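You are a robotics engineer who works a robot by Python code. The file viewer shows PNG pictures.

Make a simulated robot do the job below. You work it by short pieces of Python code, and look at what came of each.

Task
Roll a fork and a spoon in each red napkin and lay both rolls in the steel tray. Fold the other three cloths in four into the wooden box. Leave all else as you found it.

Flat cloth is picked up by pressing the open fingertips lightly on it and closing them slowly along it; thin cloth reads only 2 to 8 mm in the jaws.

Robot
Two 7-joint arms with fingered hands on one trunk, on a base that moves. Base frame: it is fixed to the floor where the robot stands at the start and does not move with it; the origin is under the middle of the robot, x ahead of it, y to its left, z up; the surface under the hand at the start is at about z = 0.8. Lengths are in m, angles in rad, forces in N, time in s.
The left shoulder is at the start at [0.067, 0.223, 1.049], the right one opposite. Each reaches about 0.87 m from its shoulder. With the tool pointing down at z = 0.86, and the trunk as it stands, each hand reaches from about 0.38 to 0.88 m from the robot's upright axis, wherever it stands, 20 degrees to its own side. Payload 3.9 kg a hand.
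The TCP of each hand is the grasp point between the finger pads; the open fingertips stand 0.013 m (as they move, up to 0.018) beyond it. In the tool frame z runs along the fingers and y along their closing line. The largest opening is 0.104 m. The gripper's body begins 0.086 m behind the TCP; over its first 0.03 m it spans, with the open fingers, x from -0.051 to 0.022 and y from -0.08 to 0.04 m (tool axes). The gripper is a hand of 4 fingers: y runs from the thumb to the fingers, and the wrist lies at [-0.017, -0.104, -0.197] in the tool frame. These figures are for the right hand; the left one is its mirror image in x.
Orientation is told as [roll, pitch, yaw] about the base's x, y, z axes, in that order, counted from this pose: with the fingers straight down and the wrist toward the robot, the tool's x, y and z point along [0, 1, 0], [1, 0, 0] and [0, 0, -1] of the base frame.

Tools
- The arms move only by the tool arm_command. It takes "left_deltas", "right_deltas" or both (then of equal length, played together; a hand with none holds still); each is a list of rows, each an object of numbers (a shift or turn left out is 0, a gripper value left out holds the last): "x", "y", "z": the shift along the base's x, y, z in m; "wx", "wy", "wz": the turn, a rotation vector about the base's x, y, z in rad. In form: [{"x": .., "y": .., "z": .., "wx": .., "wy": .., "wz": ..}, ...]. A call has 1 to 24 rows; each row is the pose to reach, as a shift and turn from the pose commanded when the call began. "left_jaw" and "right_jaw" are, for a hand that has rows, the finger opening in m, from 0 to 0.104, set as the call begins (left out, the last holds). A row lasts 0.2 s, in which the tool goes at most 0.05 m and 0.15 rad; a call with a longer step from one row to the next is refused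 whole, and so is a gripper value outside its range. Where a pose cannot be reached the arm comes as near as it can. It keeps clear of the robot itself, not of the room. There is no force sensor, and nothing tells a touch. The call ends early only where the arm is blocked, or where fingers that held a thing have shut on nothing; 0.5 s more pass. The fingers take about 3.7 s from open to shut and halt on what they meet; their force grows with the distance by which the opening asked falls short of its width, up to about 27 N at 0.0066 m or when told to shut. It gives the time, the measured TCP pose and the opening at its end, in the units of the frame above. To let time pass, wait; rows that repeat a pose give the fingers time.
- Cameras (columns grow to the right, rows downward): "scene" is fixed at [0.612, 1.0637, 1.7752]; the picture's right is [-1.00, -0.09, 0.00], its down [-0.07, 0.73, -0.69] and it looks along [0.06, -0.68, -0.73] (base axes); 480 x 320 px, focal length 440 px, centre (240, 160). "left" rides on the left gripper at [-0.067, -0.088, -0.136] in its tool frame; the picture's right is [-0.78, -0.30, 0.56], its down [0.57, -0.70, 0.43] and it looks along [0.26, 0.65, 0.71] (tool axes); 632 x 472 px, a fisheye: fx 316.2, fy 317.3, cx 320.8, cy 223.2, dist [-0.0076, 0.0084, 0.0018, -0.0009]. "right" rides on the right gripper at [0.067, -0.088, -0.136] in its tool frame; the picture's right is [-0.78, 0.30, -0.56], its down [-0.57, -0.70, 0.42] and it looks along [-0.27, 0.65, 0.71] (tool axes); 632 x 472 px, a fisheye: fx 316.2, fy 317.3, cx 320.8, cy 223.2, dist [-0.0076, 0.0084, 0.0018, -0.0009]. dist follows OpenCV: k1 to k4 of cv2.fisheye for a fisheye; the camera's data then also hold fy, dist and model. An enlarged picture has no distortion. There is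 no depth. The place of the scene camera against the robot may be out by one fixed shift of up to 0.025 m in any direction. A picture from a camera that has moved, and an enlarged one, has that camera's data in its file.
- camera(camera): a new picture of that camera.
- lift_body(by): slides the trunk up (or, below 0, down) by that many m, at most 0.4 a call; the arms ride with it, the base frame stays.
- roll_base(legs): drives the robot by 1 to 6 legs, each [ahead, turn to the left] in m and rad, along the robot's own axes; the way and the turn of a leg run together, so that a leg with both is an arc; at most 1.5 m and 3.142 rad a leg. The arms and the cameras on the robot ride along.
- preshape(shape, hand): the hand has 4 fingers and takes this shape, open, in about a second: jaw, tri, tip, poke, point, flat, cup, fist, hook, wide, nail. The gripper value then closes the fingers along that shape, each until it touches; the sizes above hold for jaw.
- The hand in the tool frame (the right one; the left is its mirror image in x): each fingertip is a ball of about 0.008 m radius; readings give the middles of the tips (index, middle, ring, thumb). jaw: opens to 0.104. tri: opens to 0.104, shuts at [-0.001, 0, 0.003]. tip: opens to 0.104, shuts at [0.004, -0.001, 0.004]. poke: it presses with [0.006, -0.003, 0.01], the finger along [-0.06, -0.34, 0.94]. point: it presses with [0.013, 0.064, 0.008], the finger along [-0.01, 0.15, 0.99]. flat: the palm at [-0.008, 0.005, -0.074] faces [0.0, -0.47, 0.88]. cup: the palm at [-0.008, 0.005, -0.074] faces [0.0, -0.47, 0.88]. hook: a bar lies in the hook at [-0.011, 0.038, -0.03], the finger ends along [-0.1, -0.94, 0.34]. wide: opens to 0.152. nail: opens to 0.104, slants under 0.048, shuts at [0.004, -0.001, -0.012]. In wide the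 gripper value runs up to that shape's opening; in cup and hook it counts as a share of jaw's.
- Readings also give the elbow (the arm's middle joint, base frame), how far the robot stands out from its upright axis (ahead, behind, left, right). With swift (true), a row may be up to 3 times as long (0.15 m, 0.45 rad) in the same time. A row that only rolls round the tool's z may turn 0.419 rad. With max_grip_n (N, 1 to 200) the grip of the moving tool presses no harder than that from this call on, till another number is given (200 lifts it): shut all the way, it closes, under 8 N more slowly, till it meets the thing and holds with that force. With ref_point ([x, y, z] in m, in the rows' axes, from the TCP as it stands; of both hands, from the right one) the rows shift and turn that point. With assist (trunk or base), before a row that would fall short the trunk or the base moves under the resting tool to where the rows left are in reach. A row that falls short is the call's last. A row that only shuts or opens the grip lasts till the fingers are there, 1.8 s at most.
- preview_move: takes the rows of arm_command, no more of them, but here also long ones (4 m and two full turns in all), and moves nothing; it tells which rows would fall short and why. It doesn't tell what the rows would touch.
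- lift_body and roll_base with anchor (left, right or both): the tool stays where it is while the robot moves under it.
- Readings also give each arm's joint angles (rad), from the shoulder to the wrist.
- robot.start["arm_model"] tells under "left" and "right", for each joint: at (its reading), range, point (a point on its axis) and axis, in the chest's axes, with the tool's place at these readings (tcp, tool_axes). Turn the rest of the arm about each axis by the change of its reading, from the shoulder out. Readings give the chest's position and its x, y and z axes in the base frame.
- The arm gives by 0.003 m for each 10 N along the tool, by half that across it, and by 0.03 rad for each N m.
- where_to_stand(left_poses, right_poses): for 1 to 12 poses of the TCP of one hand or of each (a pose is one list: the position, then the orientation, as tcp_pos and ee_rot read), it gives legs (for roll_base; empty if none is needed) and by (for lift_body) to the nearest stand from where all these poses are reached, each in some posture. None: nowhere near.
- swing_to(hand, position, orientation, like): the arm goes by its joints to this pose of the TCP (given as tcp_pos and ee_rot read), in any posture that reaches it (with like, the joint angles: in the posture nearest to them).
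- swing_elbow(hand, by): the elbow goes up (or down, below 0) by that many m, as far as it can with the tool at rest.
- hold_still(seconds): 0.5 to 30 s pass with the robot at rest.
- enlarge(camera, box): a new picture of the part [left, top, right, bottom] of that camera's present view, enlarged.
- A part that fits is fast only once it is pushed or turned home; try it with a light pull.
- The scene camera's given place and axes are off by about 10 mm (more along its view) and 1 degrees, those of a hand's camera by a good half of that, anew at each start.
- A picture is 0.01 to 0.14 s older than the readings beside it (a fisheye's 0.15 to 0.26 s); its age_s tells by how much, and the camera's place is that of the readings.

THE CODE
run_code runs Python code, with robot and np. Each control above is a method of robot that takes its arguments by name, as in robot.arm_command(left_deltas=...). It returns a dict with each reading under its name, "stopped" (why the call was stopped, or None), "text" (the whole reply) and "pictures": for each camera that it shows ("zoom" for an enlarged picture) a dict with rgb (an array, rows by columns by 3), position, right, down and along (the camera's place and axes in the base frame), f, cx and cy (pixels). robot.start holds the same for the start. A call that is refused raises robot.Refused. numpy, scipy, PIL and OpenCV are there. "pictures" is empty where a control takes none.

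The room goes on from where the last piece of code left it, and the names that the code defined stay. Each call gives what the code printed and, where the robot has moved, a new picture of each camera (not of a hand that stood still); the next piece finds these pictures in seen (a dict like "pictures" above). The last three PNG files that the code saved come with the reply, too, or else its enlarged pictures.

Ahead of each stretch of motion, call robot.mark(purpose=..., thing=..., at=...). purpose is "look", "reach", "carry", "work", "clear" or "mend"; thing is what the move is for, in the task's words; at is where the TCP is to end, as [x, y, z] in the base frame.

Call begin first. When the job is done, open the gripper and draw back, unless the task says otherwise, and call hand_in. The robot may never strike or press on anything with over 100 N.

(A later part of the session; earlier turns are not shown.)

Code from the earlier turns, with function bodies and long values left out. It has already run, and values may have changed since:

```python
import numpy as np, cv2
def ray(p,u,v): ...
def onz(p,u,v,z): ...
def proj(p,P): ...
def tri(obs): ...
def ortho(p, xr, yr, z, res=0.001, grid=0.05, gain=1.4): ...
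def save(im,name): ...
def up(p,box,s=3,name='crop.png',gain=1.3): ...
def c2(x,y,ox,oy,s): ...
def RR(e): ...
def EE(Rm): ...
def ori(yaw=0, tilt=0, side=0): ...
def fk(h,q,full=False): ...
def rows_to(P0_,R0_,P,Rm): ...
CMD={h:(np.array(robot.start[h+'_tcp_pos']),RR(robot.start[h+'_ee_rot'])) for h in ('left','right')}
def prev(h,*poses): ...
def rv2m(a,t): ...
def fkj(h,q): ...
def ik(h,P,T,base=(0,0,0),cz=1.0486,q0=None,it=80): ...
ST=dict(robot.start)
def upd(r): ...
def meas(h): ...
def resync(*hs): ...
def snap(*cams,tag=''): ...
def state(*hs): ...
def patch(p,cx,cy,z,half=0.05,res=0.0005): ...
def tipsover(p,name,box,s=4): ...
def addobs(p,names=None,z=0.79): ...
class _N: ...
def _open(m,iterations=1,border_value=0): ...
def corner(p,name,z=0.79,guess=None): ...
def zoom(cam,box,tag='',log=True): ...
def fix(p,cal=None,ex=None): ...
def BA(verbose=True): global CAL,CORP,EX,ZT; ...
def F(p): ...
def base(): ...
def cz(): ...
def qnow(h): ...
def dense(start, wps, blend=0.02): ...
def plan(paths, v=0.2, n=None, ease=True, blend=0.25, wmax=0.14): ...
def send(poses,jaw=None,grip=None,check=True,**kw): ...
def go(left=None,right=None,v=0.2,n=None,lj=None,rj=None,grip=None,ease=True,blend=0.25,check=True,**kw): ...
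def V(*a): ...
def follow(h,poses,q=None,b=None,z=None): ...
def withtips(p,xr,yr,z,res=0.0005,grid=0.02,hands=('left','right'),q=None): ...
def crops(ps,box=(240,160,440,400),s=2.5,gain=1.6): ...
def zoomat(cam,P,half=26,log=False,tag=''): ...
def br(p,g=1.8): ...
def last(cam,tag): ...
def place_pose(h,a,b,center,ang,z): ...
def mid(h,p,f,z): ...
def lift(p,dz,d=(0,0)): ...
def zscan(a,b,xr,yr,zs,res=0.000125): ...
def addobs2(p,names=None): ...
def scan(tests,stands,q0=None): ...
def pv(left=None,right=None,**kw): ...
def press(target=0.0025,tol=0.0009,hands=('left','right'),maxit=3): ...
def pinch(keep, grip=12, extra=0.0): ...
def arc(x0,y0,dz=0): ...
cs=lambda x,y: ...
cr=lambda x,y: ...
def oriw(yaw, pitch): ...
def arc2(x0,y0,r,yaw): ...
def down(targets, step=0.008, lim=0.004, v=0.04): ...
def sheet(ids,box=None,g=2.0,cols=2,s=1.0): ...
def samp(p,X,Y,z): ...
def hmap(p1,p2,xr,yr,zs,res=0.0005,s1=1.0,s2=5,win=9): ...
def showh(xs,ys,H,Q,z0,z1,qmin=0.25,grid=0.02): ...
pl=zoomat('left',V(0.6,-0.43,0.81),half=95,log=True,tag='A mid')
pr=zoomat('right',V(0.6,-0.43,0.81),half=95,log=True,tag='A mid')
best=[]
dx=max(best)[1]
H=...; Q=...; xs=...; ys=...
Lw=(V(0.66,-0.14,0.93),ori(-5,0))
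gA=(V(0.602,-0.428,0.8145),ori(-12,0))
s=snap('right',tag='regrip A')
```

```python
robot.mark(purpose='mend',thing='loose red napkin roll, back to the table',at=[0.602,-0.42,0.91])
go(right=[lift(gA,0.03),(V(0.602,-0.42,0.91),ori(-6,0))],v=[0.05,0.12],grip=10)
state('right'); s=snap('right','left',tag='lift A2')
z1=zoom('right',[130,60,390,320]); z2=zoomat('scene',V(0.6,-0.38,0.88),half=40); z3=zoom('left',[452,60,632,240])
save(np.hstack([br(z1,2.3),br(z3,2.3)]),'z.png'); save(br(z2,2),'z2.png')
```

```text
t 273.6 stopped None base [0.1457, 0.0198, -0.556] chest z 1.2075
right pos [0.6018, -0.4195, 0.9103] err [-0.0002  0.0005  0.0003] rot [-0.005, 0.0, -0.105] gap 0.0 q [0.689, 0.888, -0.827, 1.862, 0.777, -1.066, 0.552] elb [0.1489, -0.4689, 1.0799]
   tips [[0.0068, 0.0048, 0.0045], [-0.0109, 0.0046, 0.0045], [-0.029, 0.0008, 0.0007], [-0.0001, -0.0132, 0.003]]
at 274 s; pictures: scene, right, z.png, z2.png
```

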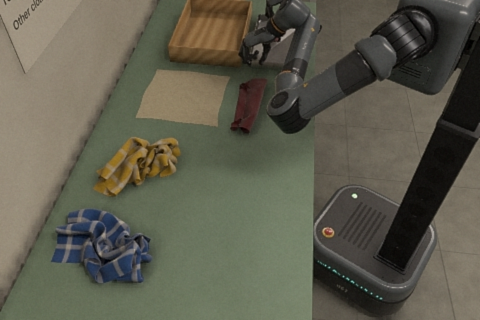

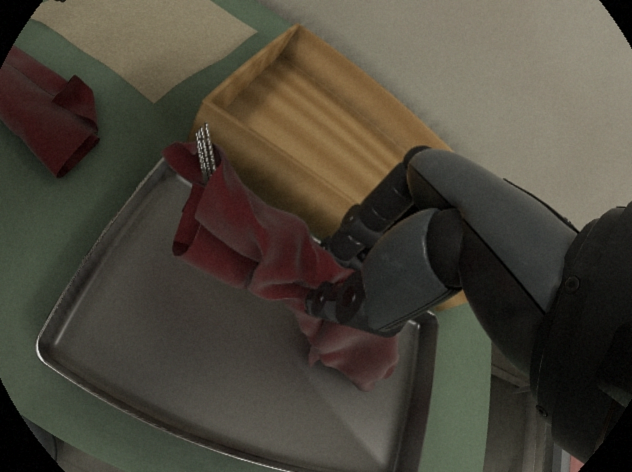

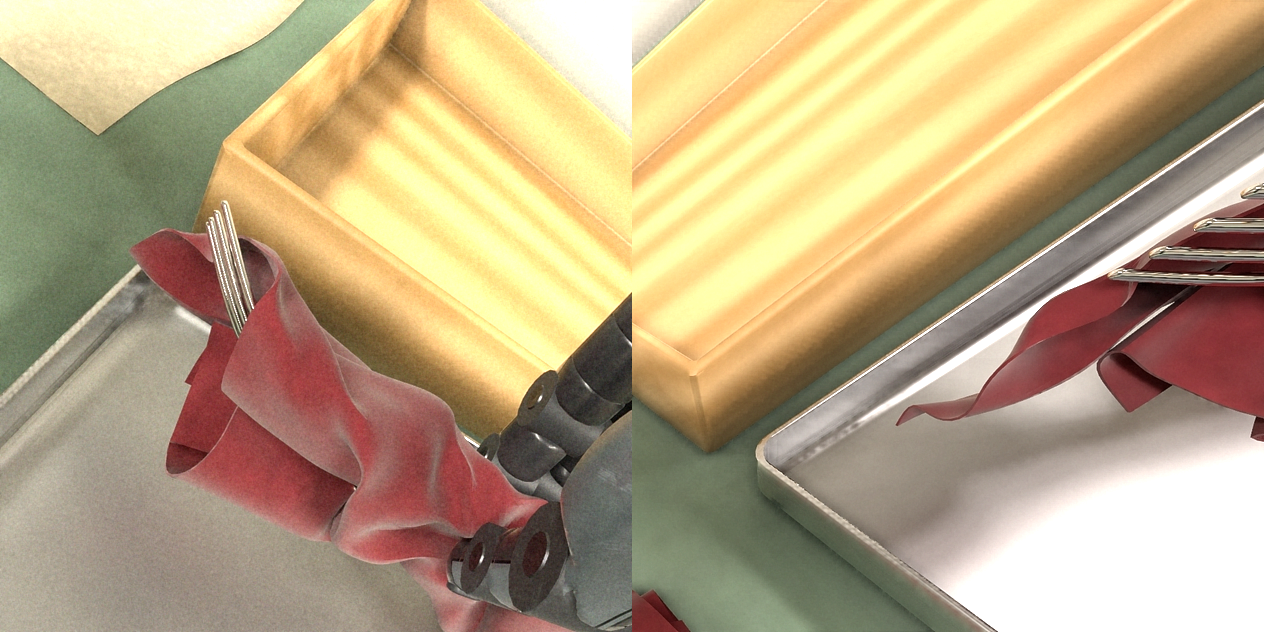

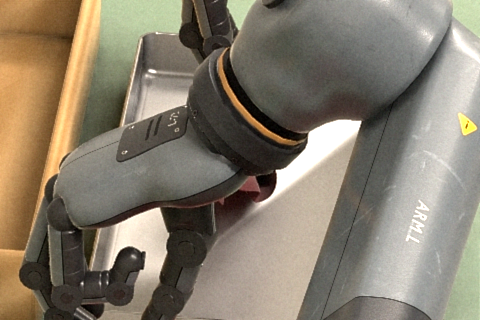

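```python
RA=(V(0.565,-0.22,0.925),ori(-28,0)); LA=(V(0.675,0.05,0.93),ori(-20,0))
follow('right',[RA]); follow('left',[LA])
robot.mark(purpose='mend',thing='loose red napkin roll, back to the table',at=[0.68,0.27,0.90])
go(right=RA,left=LA,v=0.14)
upd(robot.roll_base(legs=[[0.025,0.854]])); resync(); state()
s=snap(tag='carry A2')
```

```text
right [ 0.565 -0.22   0.925] e0.000 m0.35 [ 0.88  0.67 -1.23  2.16  0.39 -1.6   1.48] elb [ 0.23 -0.44  1.07]
left [0.675 0.05  0.93 ] e0.016 m0.03 [-0.34  1.51 -0.15  2.48  0.51 -1.09  1.33] elb [0.46 0.43 1.18]
t 279.4 stopped None base [0.1689, 0.0115, 0.3] chest z 1.2081
left pos [0.4923, 0.4353, 0.9304] err [0. 0. 0.] rot [-0.005, 0.002, 0.51] gap 0.019 q [-0.349, 1.403, -0.126, 2.512, 0.499, -1.148, 1.241] elb [0.063, 0.5118, 1.155]
   tips [[-0.0089, 0.0181, 0.0043], [0.0114, 0.0178, 0.0047], [0.0294, -0.0061, -0.054], [-0.0003, -0.0192, 0.0035]]
right pos [0.6234, 0.1755, 0.9256] err [0. 0. 0.] rot [-0.003, 0.002, 0.37] gap 0.0 q [0.691, 0.524, -1.082, 2.126, 0.244, -1.677, 1.292] elb [0.529, -0.211, 1.0209]
   tips [[0.0073, 0.0043, 0.0048], [-0.0109, 0.0046, 0.0045], [-0.0294, 0.0014, 0.0], [-0.0009, -0.0114, 0.0029]]
at 279 s; pictures: scene, right, left
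```

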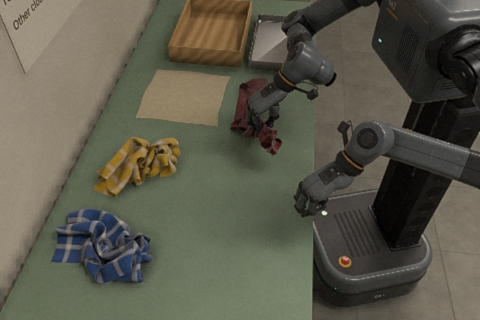

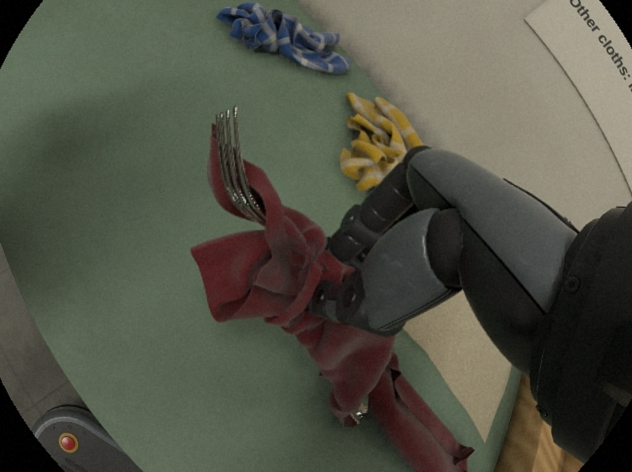

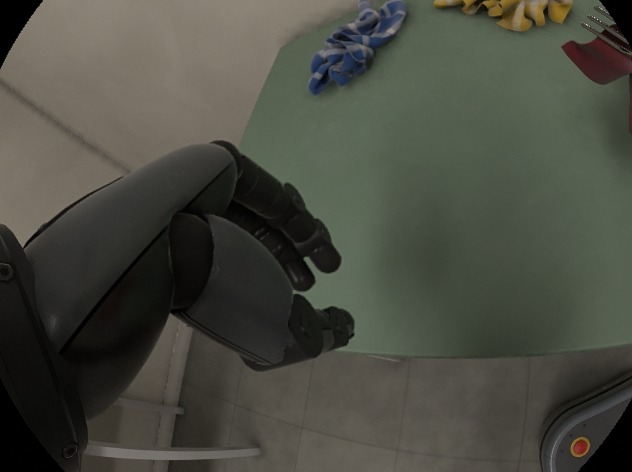

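```python
z2=zoomat('scene',V(0.63,0.08,0.84),half=60,log=True,tag='hang A2'); save(cv2.resize(br(z2,2),None,fx=2,fy=2,interpolation=cv2.INTER_CUBIC),'z2.png')
z1=zoom('right',[290,300,490,472],'hang A2');z3=zoom('right',[170,90,410,330],'hang A2'); save(np.hstack([br(z1,2.4)[:632],br(z3,2.4)[:632]]) if z1['rgb'].shape[0]==z3['rgb'].shape[0] else br(z1,2.4),'z.png')
```

```text
at 279 s; pictures: z2.png, z.png
```

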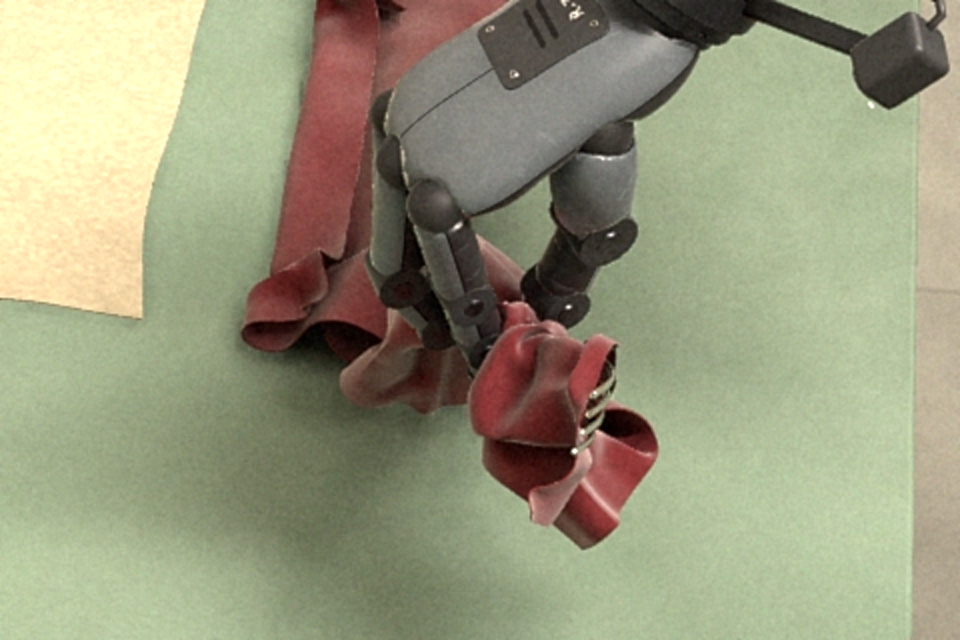

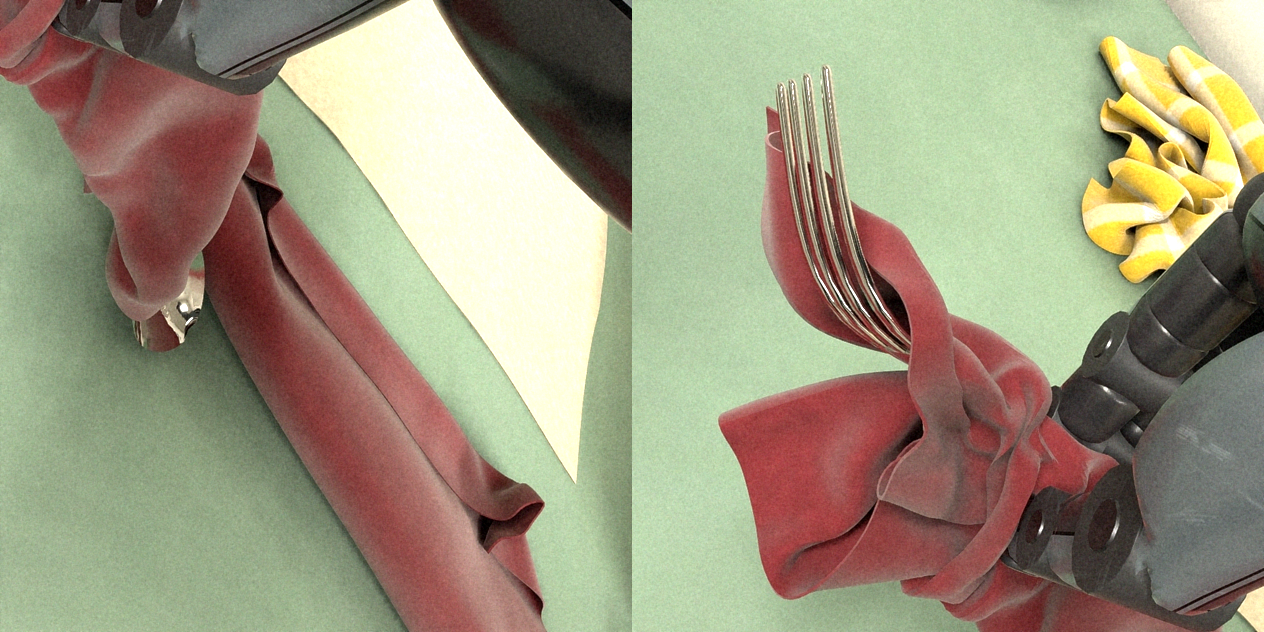

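```python
LA=(V(0.64,0.58,0.92),ori(12,0))
pathR=[(V(0.645,0.25,0.925),ori(10,0)),(V(0.665,0.30,0.87),ori(2,0)),(V(0.67,0.32,0.826),ori(0,0))]
pathL=[(V(0.57,0.51,0.93),ori(20,0)),(V(0.62,0.56,0.925),ori(14,0)),LA]
follow('right',pathR);follow('left',pathL)
robot.mark(purpose='mend',thing='loose red napkin roll, laid on the table',at=[0.67,0.32,0.826])
go(right=pathR,left=pathL,v=[0.14,0.1,0.07]); state()
s=snap(tag='laid A2')
```

```text
right [0.645 0.25  0.925] e0.000 m0.36 [ 1.12  0.41 -1.33  1.83  0.52 -1.64  1.71] elb [ 0.58 -0.13  1.1 ]
right [0.665 0.3   0.87 ] e0.000 m0.48 [ 1.2   0.2  -1.46  1.45  0.58 -1.53  1.85] elb [ 0.57 -0.07  1.11]
right [0.67  0.32  0.826] e0.000 m0.46 [ 1.14  0.06 -1.47  1.22  0.51 -1.45  1.84] elb [ 0.54 -0.04  1.08]
left [0.57 0.51 0.93] e0.000 m0.35 [ 0.06  1.47 -0.36  2.16  0.8  -0.92  0.92] elb [0.12 0.53 1.17]
left [0.62  0.56  0.925] e0.000 m0.64 [ 0.33  1.38 -0.53  1.88  1.   -0.86  0.59] elb [0.16 0.53 1.16]
left [0.64 0.58 0.92] e0.000 m0.77 [ 0.44  1.33 -0.59  1.75  1.08 -0.85  0.46] elb [0.19 0.53 1.15]
t 283.0 stopped None base [0.1689, 0.0115, 0.3] chest z 1.208
left pos [0.6401, 0.5796, 0.9196] err [ 0.0001 -0.0004 -0.0004] rot [-0.002, 0.003, 0.213] gap 0.019 q [0.375, 1.255, -0.476, 1.749, 1.031, -0.92, 0.426] elb [0.186, 0.5279, 1.1271]
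   tips [[-0.0089, 0.0181, 0.0043], [0.0114, 0.0178, 0.0047], [0.0294, -0.0061, -0.054], [-0.0003, -0.0192, 0.0035]]
right pos [0.6702, 0.3194, 0.8257] err [ 0.0002 -0.0006 -0.0003] rot [-0.001, -0.002, 0.005] gap 0.0 q [0.949, -0.012, -1.251, 1.178, 0.243, -1.511, 1.67] elb [0.51, -0.0419, 1.0411]
   tips [[0.0073, 0.0045, 0.0056], [-0.011, 0.004, 0.004], [-0.0294, 0.0014, 0.0], [-0.0009, -0.0114, 0.0029]]
at 283 s; pictures: scene, right, left
```

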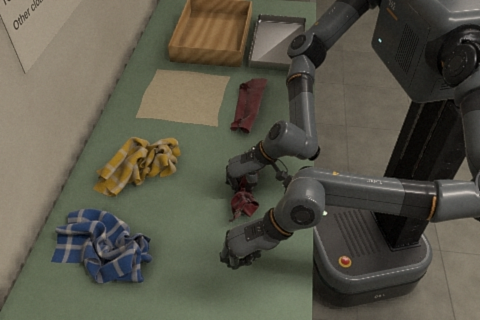

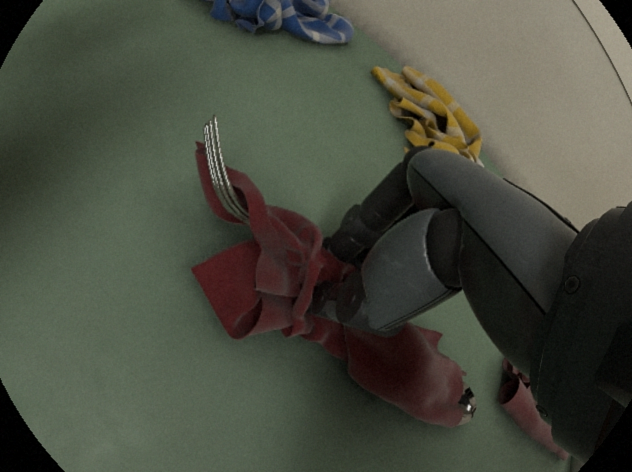

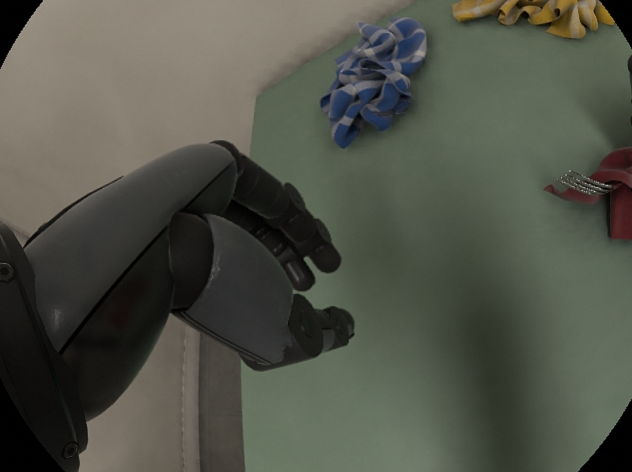

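```python
robot.mark(purpose='clear',thing='red napkin',at=[0.66,0.19,0.90])
go(right=(V(0.67,0.32,0.820),ori(0,0)),n=1)
go(right=CMD['right'],n=1,rj=0.036)
go(right=[(V(0.67,0.315,0.865),ori(0,0)),(V(0.67,0.19,0.90),ori(0,0))],left=[(V(0.65,0.54,0.91),ori(8,0)),(V(0.66,0.49,0.90),ori(5,0))],v=0.15)
s=snap(tag='A2 released');state()
zl=zoomat('left',V(0.66,0.33,0.81),half=110,log=True,tag='A2'); zr=zoomat('right',V(0.66,0.30,0.81),half=120,log=True,tag='A2')
save(np.hstack([br(zl,2.3),br(zr,2.5)]),'z.png')
```

```text
t 287.2 stopped None base [0.1689, 0.0115, 0.3] chest z 1.208
left pos [0.6604, 0.4897, 0.9004] err [ 0.0004 -0.0003  0.0004] rot [0.005, -0.002, 0.089] gap 0.019 q [0.405, 1.148, -0.567, 1.864, 0.878, -0.953, 0.499] elb [0.203, 0.5179, 1.101]
   tips [[-0.0089, 0.0181, 0.0043], [0.0114, 0.0178, 0.0047], [0.0294, -0.0061, -0.054], [-0.0003, -0.0192, 0.0035]]
right pos [0.6697, 0.1881, 0.8995] err [-0.0003 -0.0019 -0.0005] rot [0.0, -0.002, 0.005] gap 0.036 q [0.782, 0.41, -1.119, 1.862, 0.23, -1.768, 1.583] elb [0.5379, -0.1699, 1.027]
   tips [[0.0089, 0.0265, 0.0039], [-0.0109, 0.0259, 0.004], [-0.0329, 0.0257, 0.0003], [0.0, -0.0265, 0.0026]]
at 287 s; pictures: scene, right, left, z.png
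```

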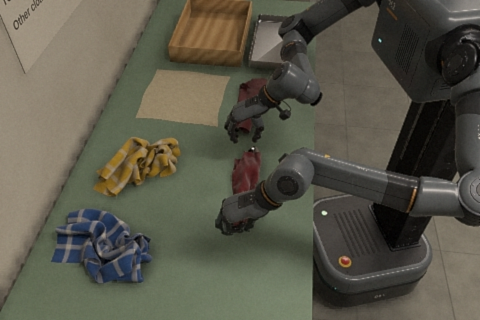

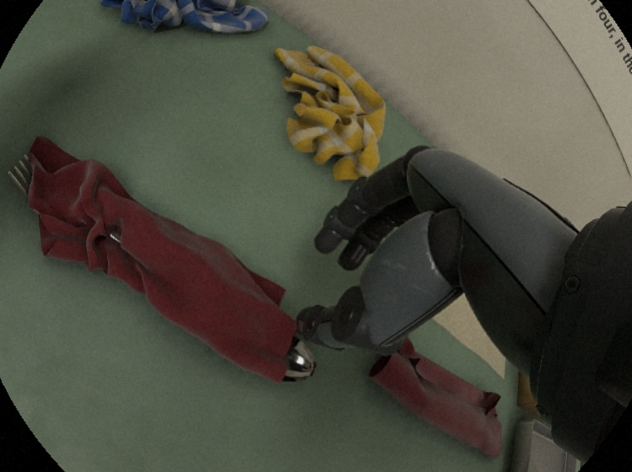

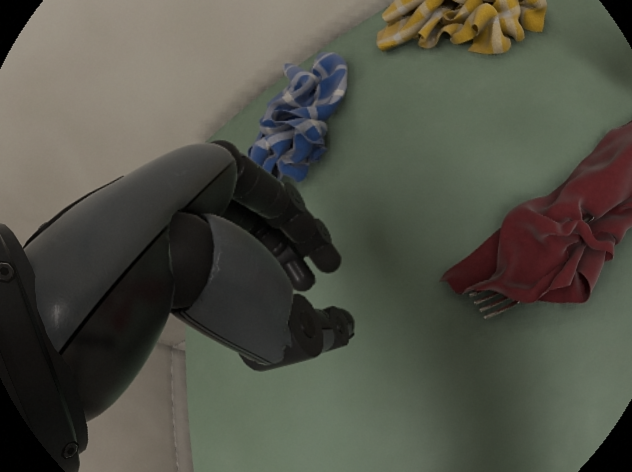

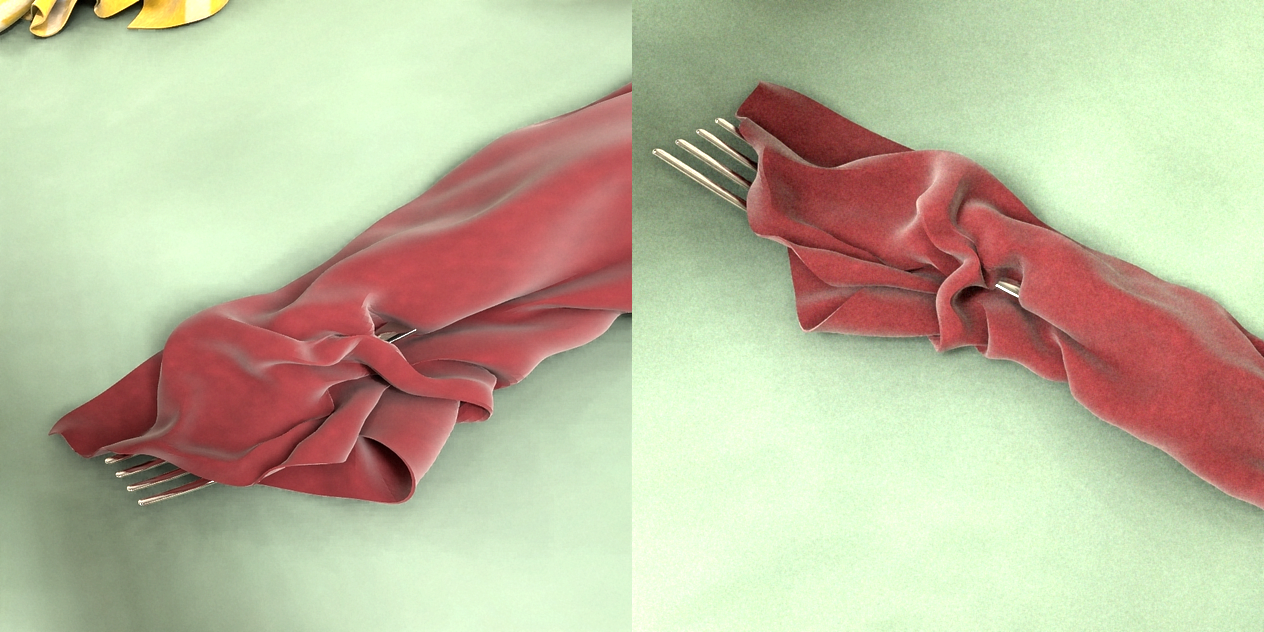

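```python
z1=zoom('right',[70,195,160,285],'tip'); z2=zoom('left',[545,185,632,272],'tip')
z3=zoom('right',[215,250,335,390],'Rend');z4=zoom('left',[430,220,540,330],'Lend')
save(np.vstack([np.hstack([br(z1,2.6),br(z2,2.3)]),np.hstack([cv2.resize(br(z3,2.6),(632,632)),br(z4,2.3)])]),'z.png')
a=ortho(fix(s['right']),(0.58,0.76),(0.12,0.50),0.806,res=0.0004,grid=0.02,gain=2.4)
b=ortho(fix(s['left']),(0.58,0.76),(0.12,0.50),0.806,res=0.0004,grid=0.02,gain=2.2)
save(np.vstack([a,b]),'o.png')
```

```text
at 287 s; pictures: z.png, o.png
```

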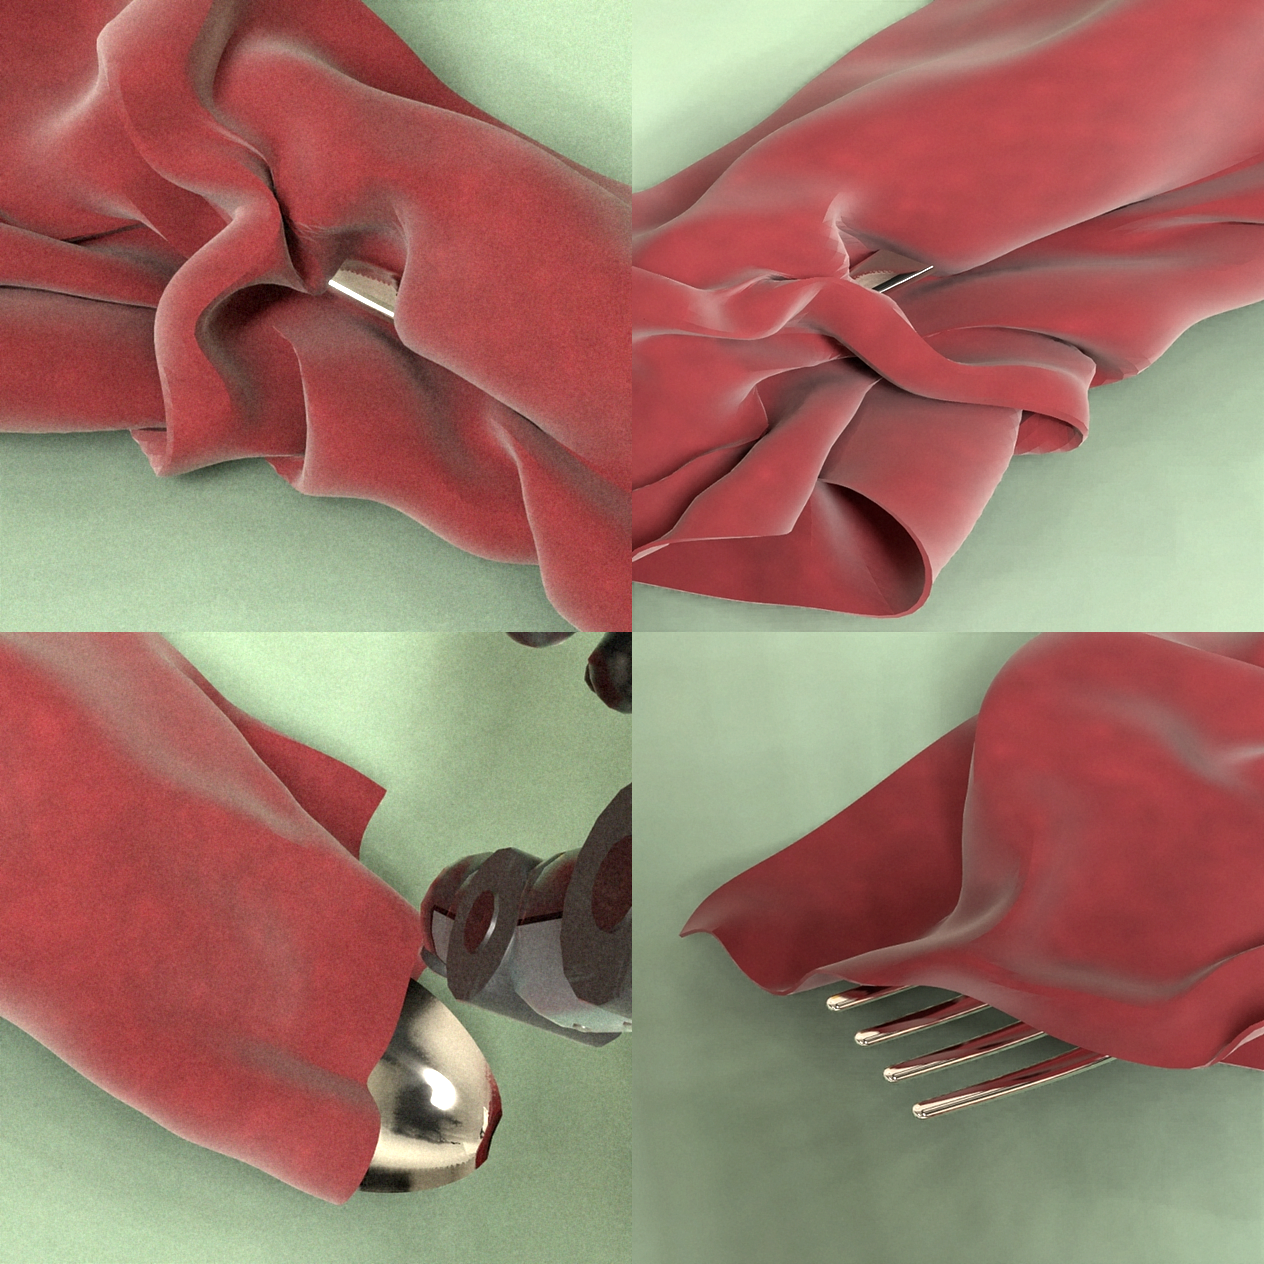

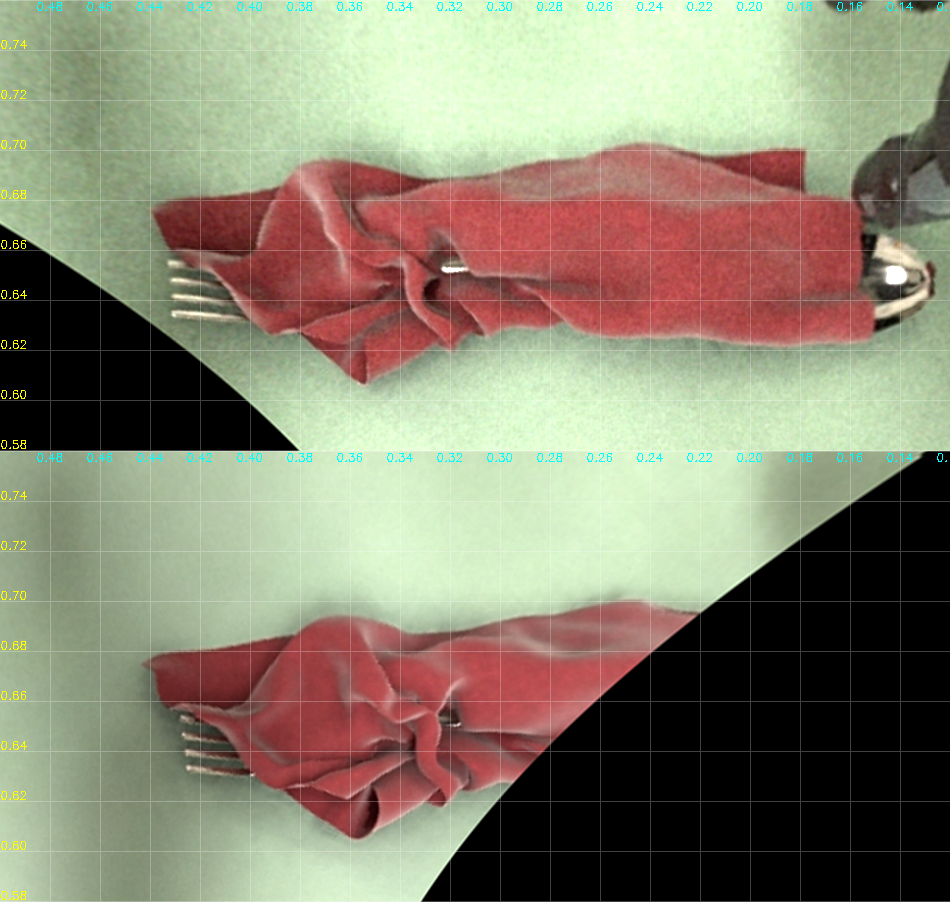

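```python
def fpose(Pf,R,gap=0.036,which='f'):
    t=V(0,gap/2+0.008,0.004) if which=='f' else V(0,-gap/2-0.008,0.003)
    return (np.array(Pf)-R@t,R)
TL=fpose(V(0.673,0.418,0.8045),ori(4,-30)); TR=fpose(V(0.693,0.195,0.806),ori(-2,-30))
follow('left',[lift(TL,0.03),TL,lift(TL,0,(0.06,0))]); follow('right',[lift(TR,0.03),TR,lift(TR,0,(0.06,0))])
pv(left=[lift(TL,0.03),TL,lift(TL,0,(0.06,0))],right=[lift(TR,0.03),TR,lift(TR,0,(0.06,0))])
```

```text
left [0.653 0.417 0.851] e0.000 m0.72 [ 0.92  0.99 -1.09  1.58  1.24 -1.29  0.52] elb [0.32 0.49 1.14]
left [0.653 0.417 0.821] e0.000 m0.81 [ 0.94  0.98 -1.19  1.53  1.25 -1.2   0.53] elb [0.32 0.49 1.14]
left [0.713 0.417 0.821] e0.000 m0.80 [ 1.06  0.76 -1.21  1.18  1.3  -1.21  0.4 ] elb [0.38 0.45 1.13]
right [0.672 0.196 0.852] e0.000 m0.57 [ 1.15  0.53 -1.32  1.59  1.13 -1.43  1.63] elb [ 0.59 -0.16  1.13]
right [0.672 0.196 0.822] e0.000 m0.68 [ 1.19  0.52 -1.44  1.54  1.16 -1.32  1.65] elb [ 0.59 -0.15  1.13]
right [0.732 0.196 0.822] e0.000 m0.72 [ 1.22  0.45 -1.41  1.29  1.22 -1.29  1.46] elb [ 0.59 -0.13  1.13]
7 every row is in reach
at 287 s; pictures: scene
```

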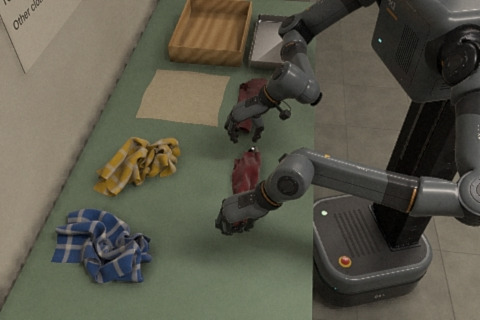

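```python
robot.mark(purpose='reach',thing='loose edge of the red napkin',at=np.round(TR[0],3).tolist())
upd(robot.preshape(shape='tri',hand='right'))
go(left=lift(TL,0.02),right=lift(TR,0.02),v=0.12,lj=0.036,rj=0.036)
s=snap('left','right',tag='pre tail A2');state()
a=withtips(s['left'],(0.60,0.74),(0.33,0.48),0.803,res=0.0003,hands=('left',),q=fix(s['left']))
b=withtips(s['right'],(0.60,0.74),(0.13,0.28),0.803,res=0.0003,hands=('right',),q=fix(s['right']))
save(np.clip(np.hstack([a,b])*1.5,0,255).astype(np.uint8),'w.png')
```

```text
t 289.7 stopped None base [0.1689, 0.0115, 0.3] chest z 1.208
left pos [0.6525, 0.4164, 0.8415] err [-0.     -0.0002  0.0005] rot [0.003, 0.522, 0.073] gap 0.0348 q [0.738, 0.855, -0.824, 1.548, 1.054, -1.431, 0.459] elb [0.3111, 0.4779, 1.0842]
   tips [[-0.0091, 0.0261, 0.0039], [0.0104, 0.0262, 0.0046], [0.0294, -0.0061, -0.054], [-0.0001, -0.0273, 0.0025]]
right pos [0.6716, 0.1943, 0.8426] err [-0.0009 -0.0014  0.0001] rot [-0.003, 0.522, -0.035] gap 0.0368 q [0.782, 0.284, -0.894, 1.518, 0.668, -1.717, 1.384] elb [0.5311, -0.138, 1.0219]
   tips [[0.0092, 0.024, 0.0038], [-0.0101, 0.0253, 0.0044], [-0.0307, -0.0069, -0.0548], [0.0007, -0.0269, 0.0034]]
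at 290 s; pictures: scene, right, left, w.png
```

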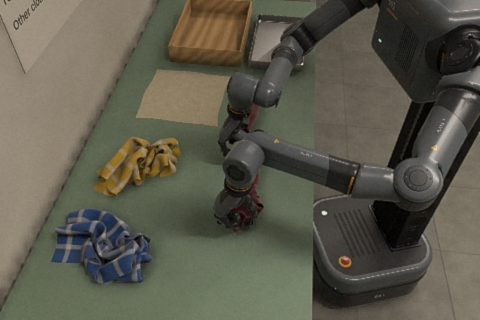

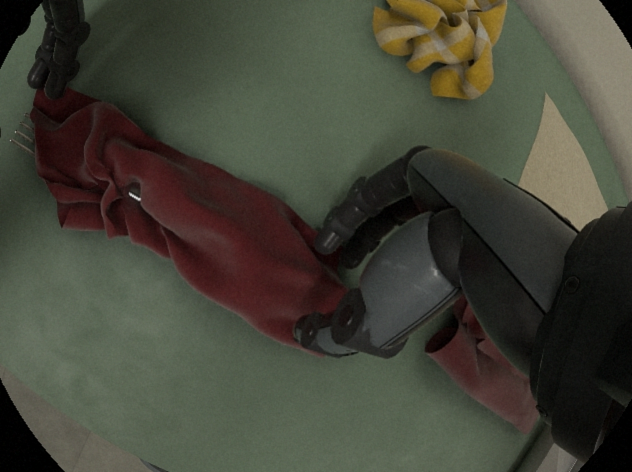

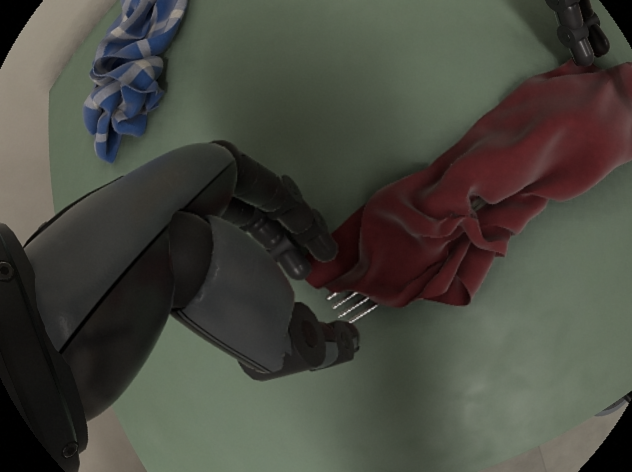

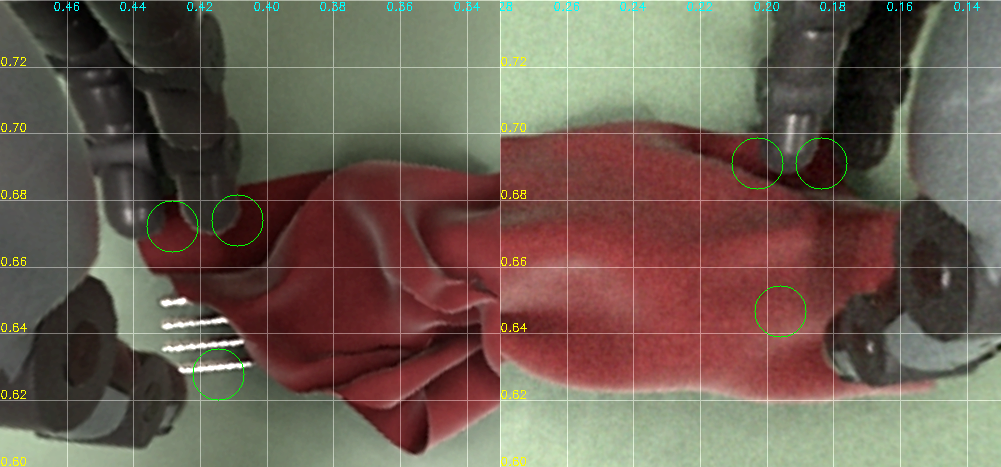

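```python
TR=lift(TR,0,(0.003,0.002))
robot.mark(purpose='work',thing='loose edge of the red napkin, drawn out',at=np.round(TR[0]+V(0.06,0,0),3).tolist())
down({'left':TL,'right':TR},step=0.011,lim=0.003,v=0.06)
press(0.0018)
go(left=lift(CMD['left'],0,(0.06,0.006)),right=lift(CMD['right'],0,(0.055,0)),v=0.06);state()
s=snap('left','right',tag='tail out A2')
a=withtips(s['left'],(0.60,0.78),(0.30,0.48),0.803,res=0.0003,hands=('left',),q=fix(s['left']))
b=withtips(s['right'],(0.60,0.78),(0.13,0.31),0.803,res=0.0003,hands=('right',),q=fix(s['right']))
save(np.clip(np.hstack([a,b])*1.5,0,255).astype(np.uint8),'w.png')
```

```text
press {'left': (np.float64(0.8203), np.float64(0.0018)), 'right': (np.float64(0.8223), np.float64(0.0023))}
t 293.8 stopped None base [0.1689, 0.0115, 0.3] chest z 1.2077
left pos [0.7112, 0.422, 0.821] err [-0.0013 -0.0006  0.0025] rot [0.005, 0.518, 0.074] gap 0.0358 q [0.894, 0.656, -0.881, 1.155, 1.049, -1.358, 0.323] elb [0.369, 0.436, 1.086]
   tips [[-0.009, 0.026, 0.0035], [0.0107, 0.026, 0.0044], [0.0294, -0.0061, -0.054], [-0.0001, -0.0273, 0.0025]]
right pos [0.7291, 0.1969, 0.8235] err [-0.0014 -0.0008  0.0035] rot [-0.002, 0.515, -0.033] gap 0.0368 q [0.89, 0.244, -0.901, 1.234, 0.716, -1.571, 1.262] elb [0.545, -0.114, 1.044]
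   tips [[0.0093, 0.0259, 0.0041], [-0.0111, 0.0264, 0.0037], [-0.0307, -0.0069, -0.0548], [0.0007, -0.0269, 0.0034]]
at 294 s; pictures: scene, right, left, w.png
```

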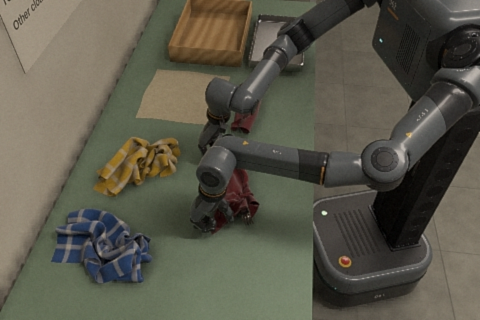

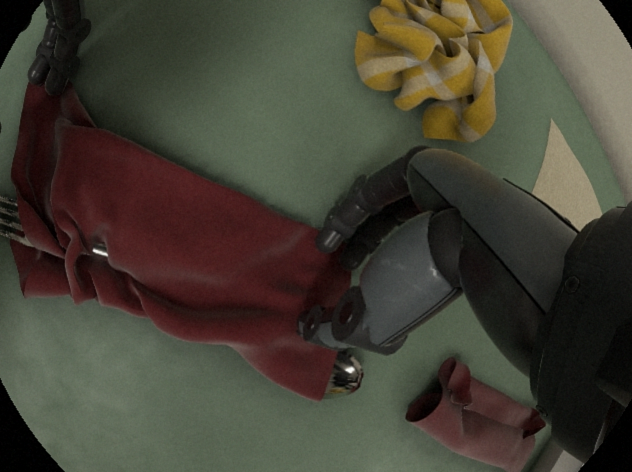

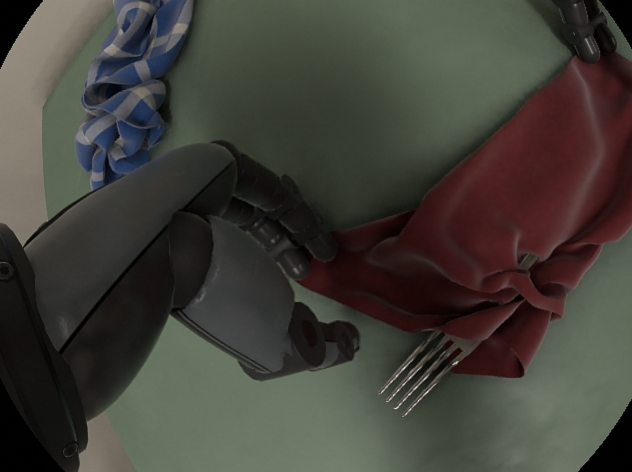

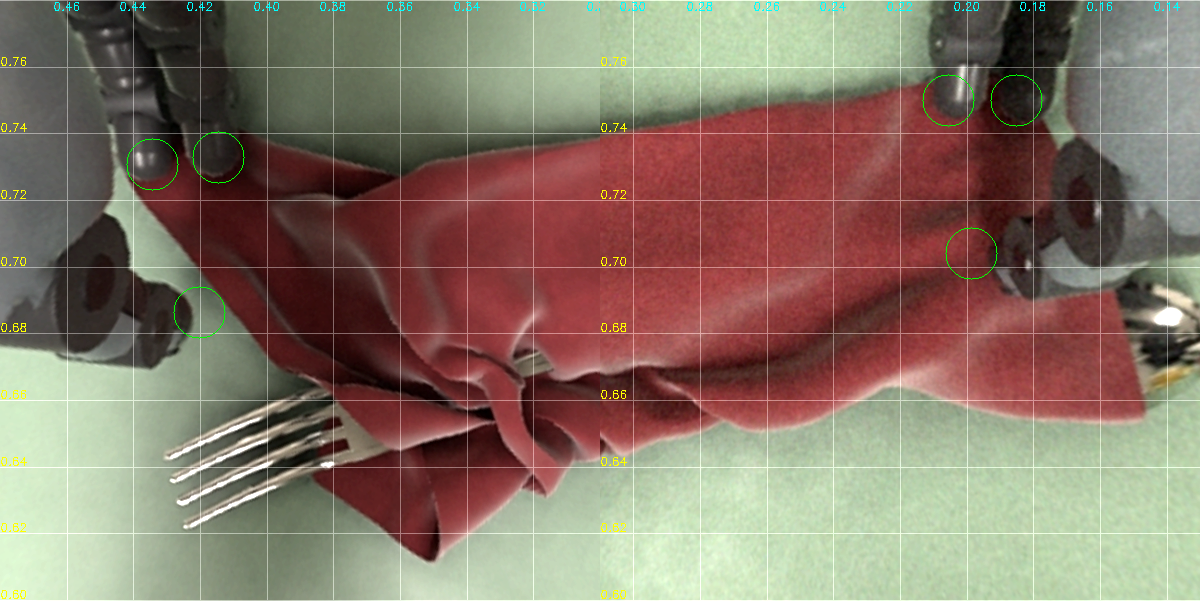

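```python
z1=zoom('right',[290,320,390,420],'bowl'); z2=zoom('left',[440,220,580,360],'tip')
a=ortho(fix(z1),(0.645,0.715),(0.11,0.18),0.803,res=0.0701/632,grid=0.01,gain=2.2)[:632,:632]
a=cv2.resize(a,(632,632))
save(np.hstack([a,br(z2,2.4)]),'z.png')
z3=zoomat('scene',V(0.68,0.145,0.805),half=24,log=True);save(br(z3,2),'z3.png')
print(fix(z1)['position'])
```

```text
[0.7198 0.2653 0.9917]
at 294 s; pictures: z.png, z3.png
```

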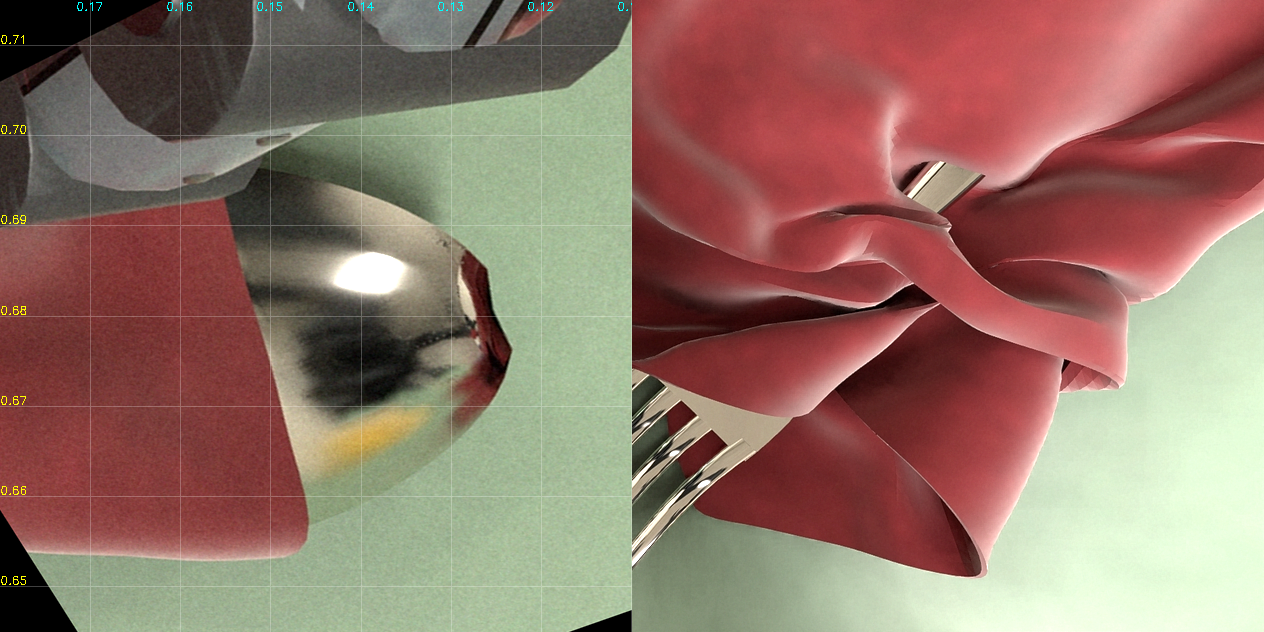

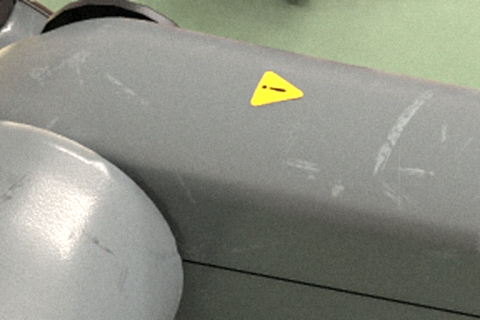

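```python
SB=fpose(V(0.679,0.147,0.8055),ori(0,14),which='t')
follow('right',[lift(SB,0.03),SB])
robot.mark(purpose='mend',thing='spoon caught in the red napkin',at=np.round(SB[0],3).tolist())
go(right=[lift(CMD['right'],0.018),lift(SB,0.026)],v=0.1)
s=snap('right',tag='over bowl')
b=withtips(s['right'],(0.63,0.76),(0.09,0.22),0.810,res=0.0003,hands=('right',),q=fix(s['right']))
save(np.clip(b*1.5,0,255).astype(np.uint8),'w.png');state('right')
```

```text
right [0.704 0.147 0.845] e0.000 m0.47 [ 0.46  0.36 -1.04  1.75 -0.31 -1.53  1.46] elb [ 0.47 -0.2   0.97]
right [0.704 0.147 0.815] e0.000 m0.60 [ 0.31  0.23 -0.92  1.65 -0.49 -1.41  1.35] elb [ 0.42 -0.18  0.94]
t 296.6 stopped None base [0.1689, 0.0115, 0.3] chest z 1.2081
right pos [0.7038, 0.1464, 0.8401] err [ 0.0003 -0.0006 -0.0006] rot [0.002, -0.248, 0.002] gap 0.0372 q [0.654, 0.522, -1.253, 1.799, -0.12, -1.562, 1.682] elb [0.518, -0.2161, 1.0099]
   tips [[0.0093, 0.0259, 0.0041], [-0.0111, 0.0264, 0.0037], [-0.0307, -0.0069, -0.0548], [0.0007, -0.0269, 0.0034]]
at 297 s; pictures: scene, right, w.png
```

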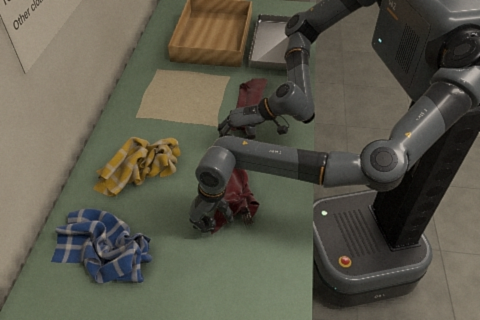

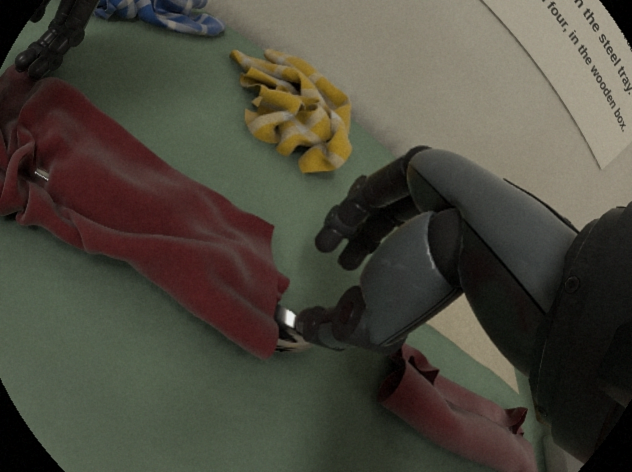

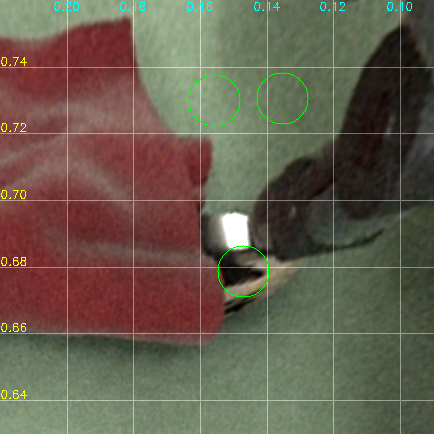

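```python
SB=fpose(V(0.681,0.147,0.804),ori(0,14),which='t')
down({'right':lift(SB,0.014)},step=0.012,lim=0.003,v=0.06)
down({'right':SB},step=0.005,lim=0.0025,v=0.04);state()
s=snap('left','right',tag='bowl pressed')
```

```text
right contact at [0.7056 0.1466 0.8208] err 0.0036
t 299.2 stopped None base [0.1689, 0.0115, 0.3] chest z 1.2083
left pos [0.7126, 0.422, 0.8212] err [ 0.0001 -0.0006  0.0027] rot [0.005, 0.517, 0.074] gap 0.0352 q [0.894, 0.656, -0.881, 1.154, 1.047, -1.356, 0.323] elb [0.3689, 0.4352, 1.0861]
   tips [[-0.009, 0.026, 0.0035], [0.0107, 0.026, 0.0044], [0.0294, -0.0061, -0.054], [-0.0001, -0.0273, 0.0025]]
right pos [0.7056, 0.1466, 0.8208] err [ 0.0001 -0.0004  0.0036] rot [0.003, -0.248, 0.002] gap 0.0364 q [0.639, 0.508, -1.267, 1.745, -0.141, -1.517, 1.703] elb [0.513, -0.2138, 1.0051]
   tips [[0.0093, 0.0259, 0.0041], [-0.0111, 0.0264, 0.0037], [-0.0307, -0.0069, -0.0548], [0.0005, -0.024, 0.0022]]
at 299 s; pictures: scene, right
```

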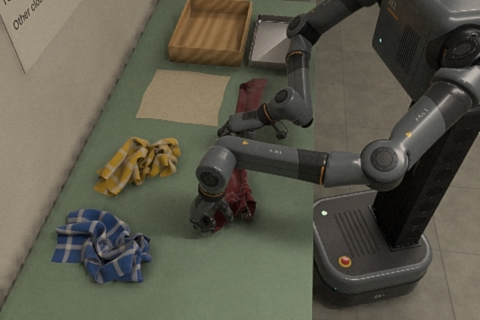

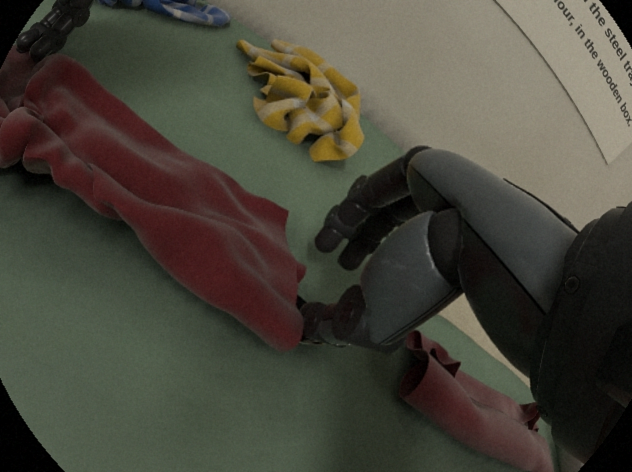

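```python
tg=lift(CMD['left'],-0.001,(-0.02,0.06))
robot.mark(purpose='mend',thing='red napkin, slipped off the spoon tip',at=np.round(tg[0],3).tolist())
go(left=[lift(CMD['left'],-0.001,(-0.002,0.005)),tg],v=0.05);state()
s=snap('left','right',tag='unhook')
z1=zoomat('left',V(0.665,0.35,0.82),half=80);z2=zoomat('right',V(0.665,0.30,0.82),half=90)
save(np.hstack([br(z1,2.3),br(z2,2.6)]),'z.png')
```

```text
t 301.5 stopped None base [0.1689, 0.0115, 0.3] chest z 1.2084
left pos [0.6931, 0.4799, 0.8208] err [ 0.0006 -0.0027  0.0033] rot [-0.002, 0.519, 0.065] gap 0.0356 q [0.878, 0.74, -0.866, 1.114, 1.117, -1.326, 0.199] elb [0.355, 0.454, 1.0939]
   tips [[-0.009, 0.026, 0.0035], [0.0107, 0.026, 0.0044], [0.0294, -0.0061, -0.054], [-0.0001, -0.0273, 0.0025]]
right pos [0.7052, 0.1469, 0.8227] err [-0.0003 -0.0001  0.0055] rot [0.007, -0.244, 0.0] gap 0.0378 q [0.639, 0.508, -1.264, 1.749, -0.138, -1.518, 1.702] elb [0.513, -0.2138, 1.0051]
   tips [[0.0093, 0.0259, 0.0041], [-0.0111, 0.0264, 0.0037], [-0.0307, -0.0069, -0.0548], [-0.0003, -0.0288, 0.0034]]
at 302 s; pictures: scene, left, z.png
```

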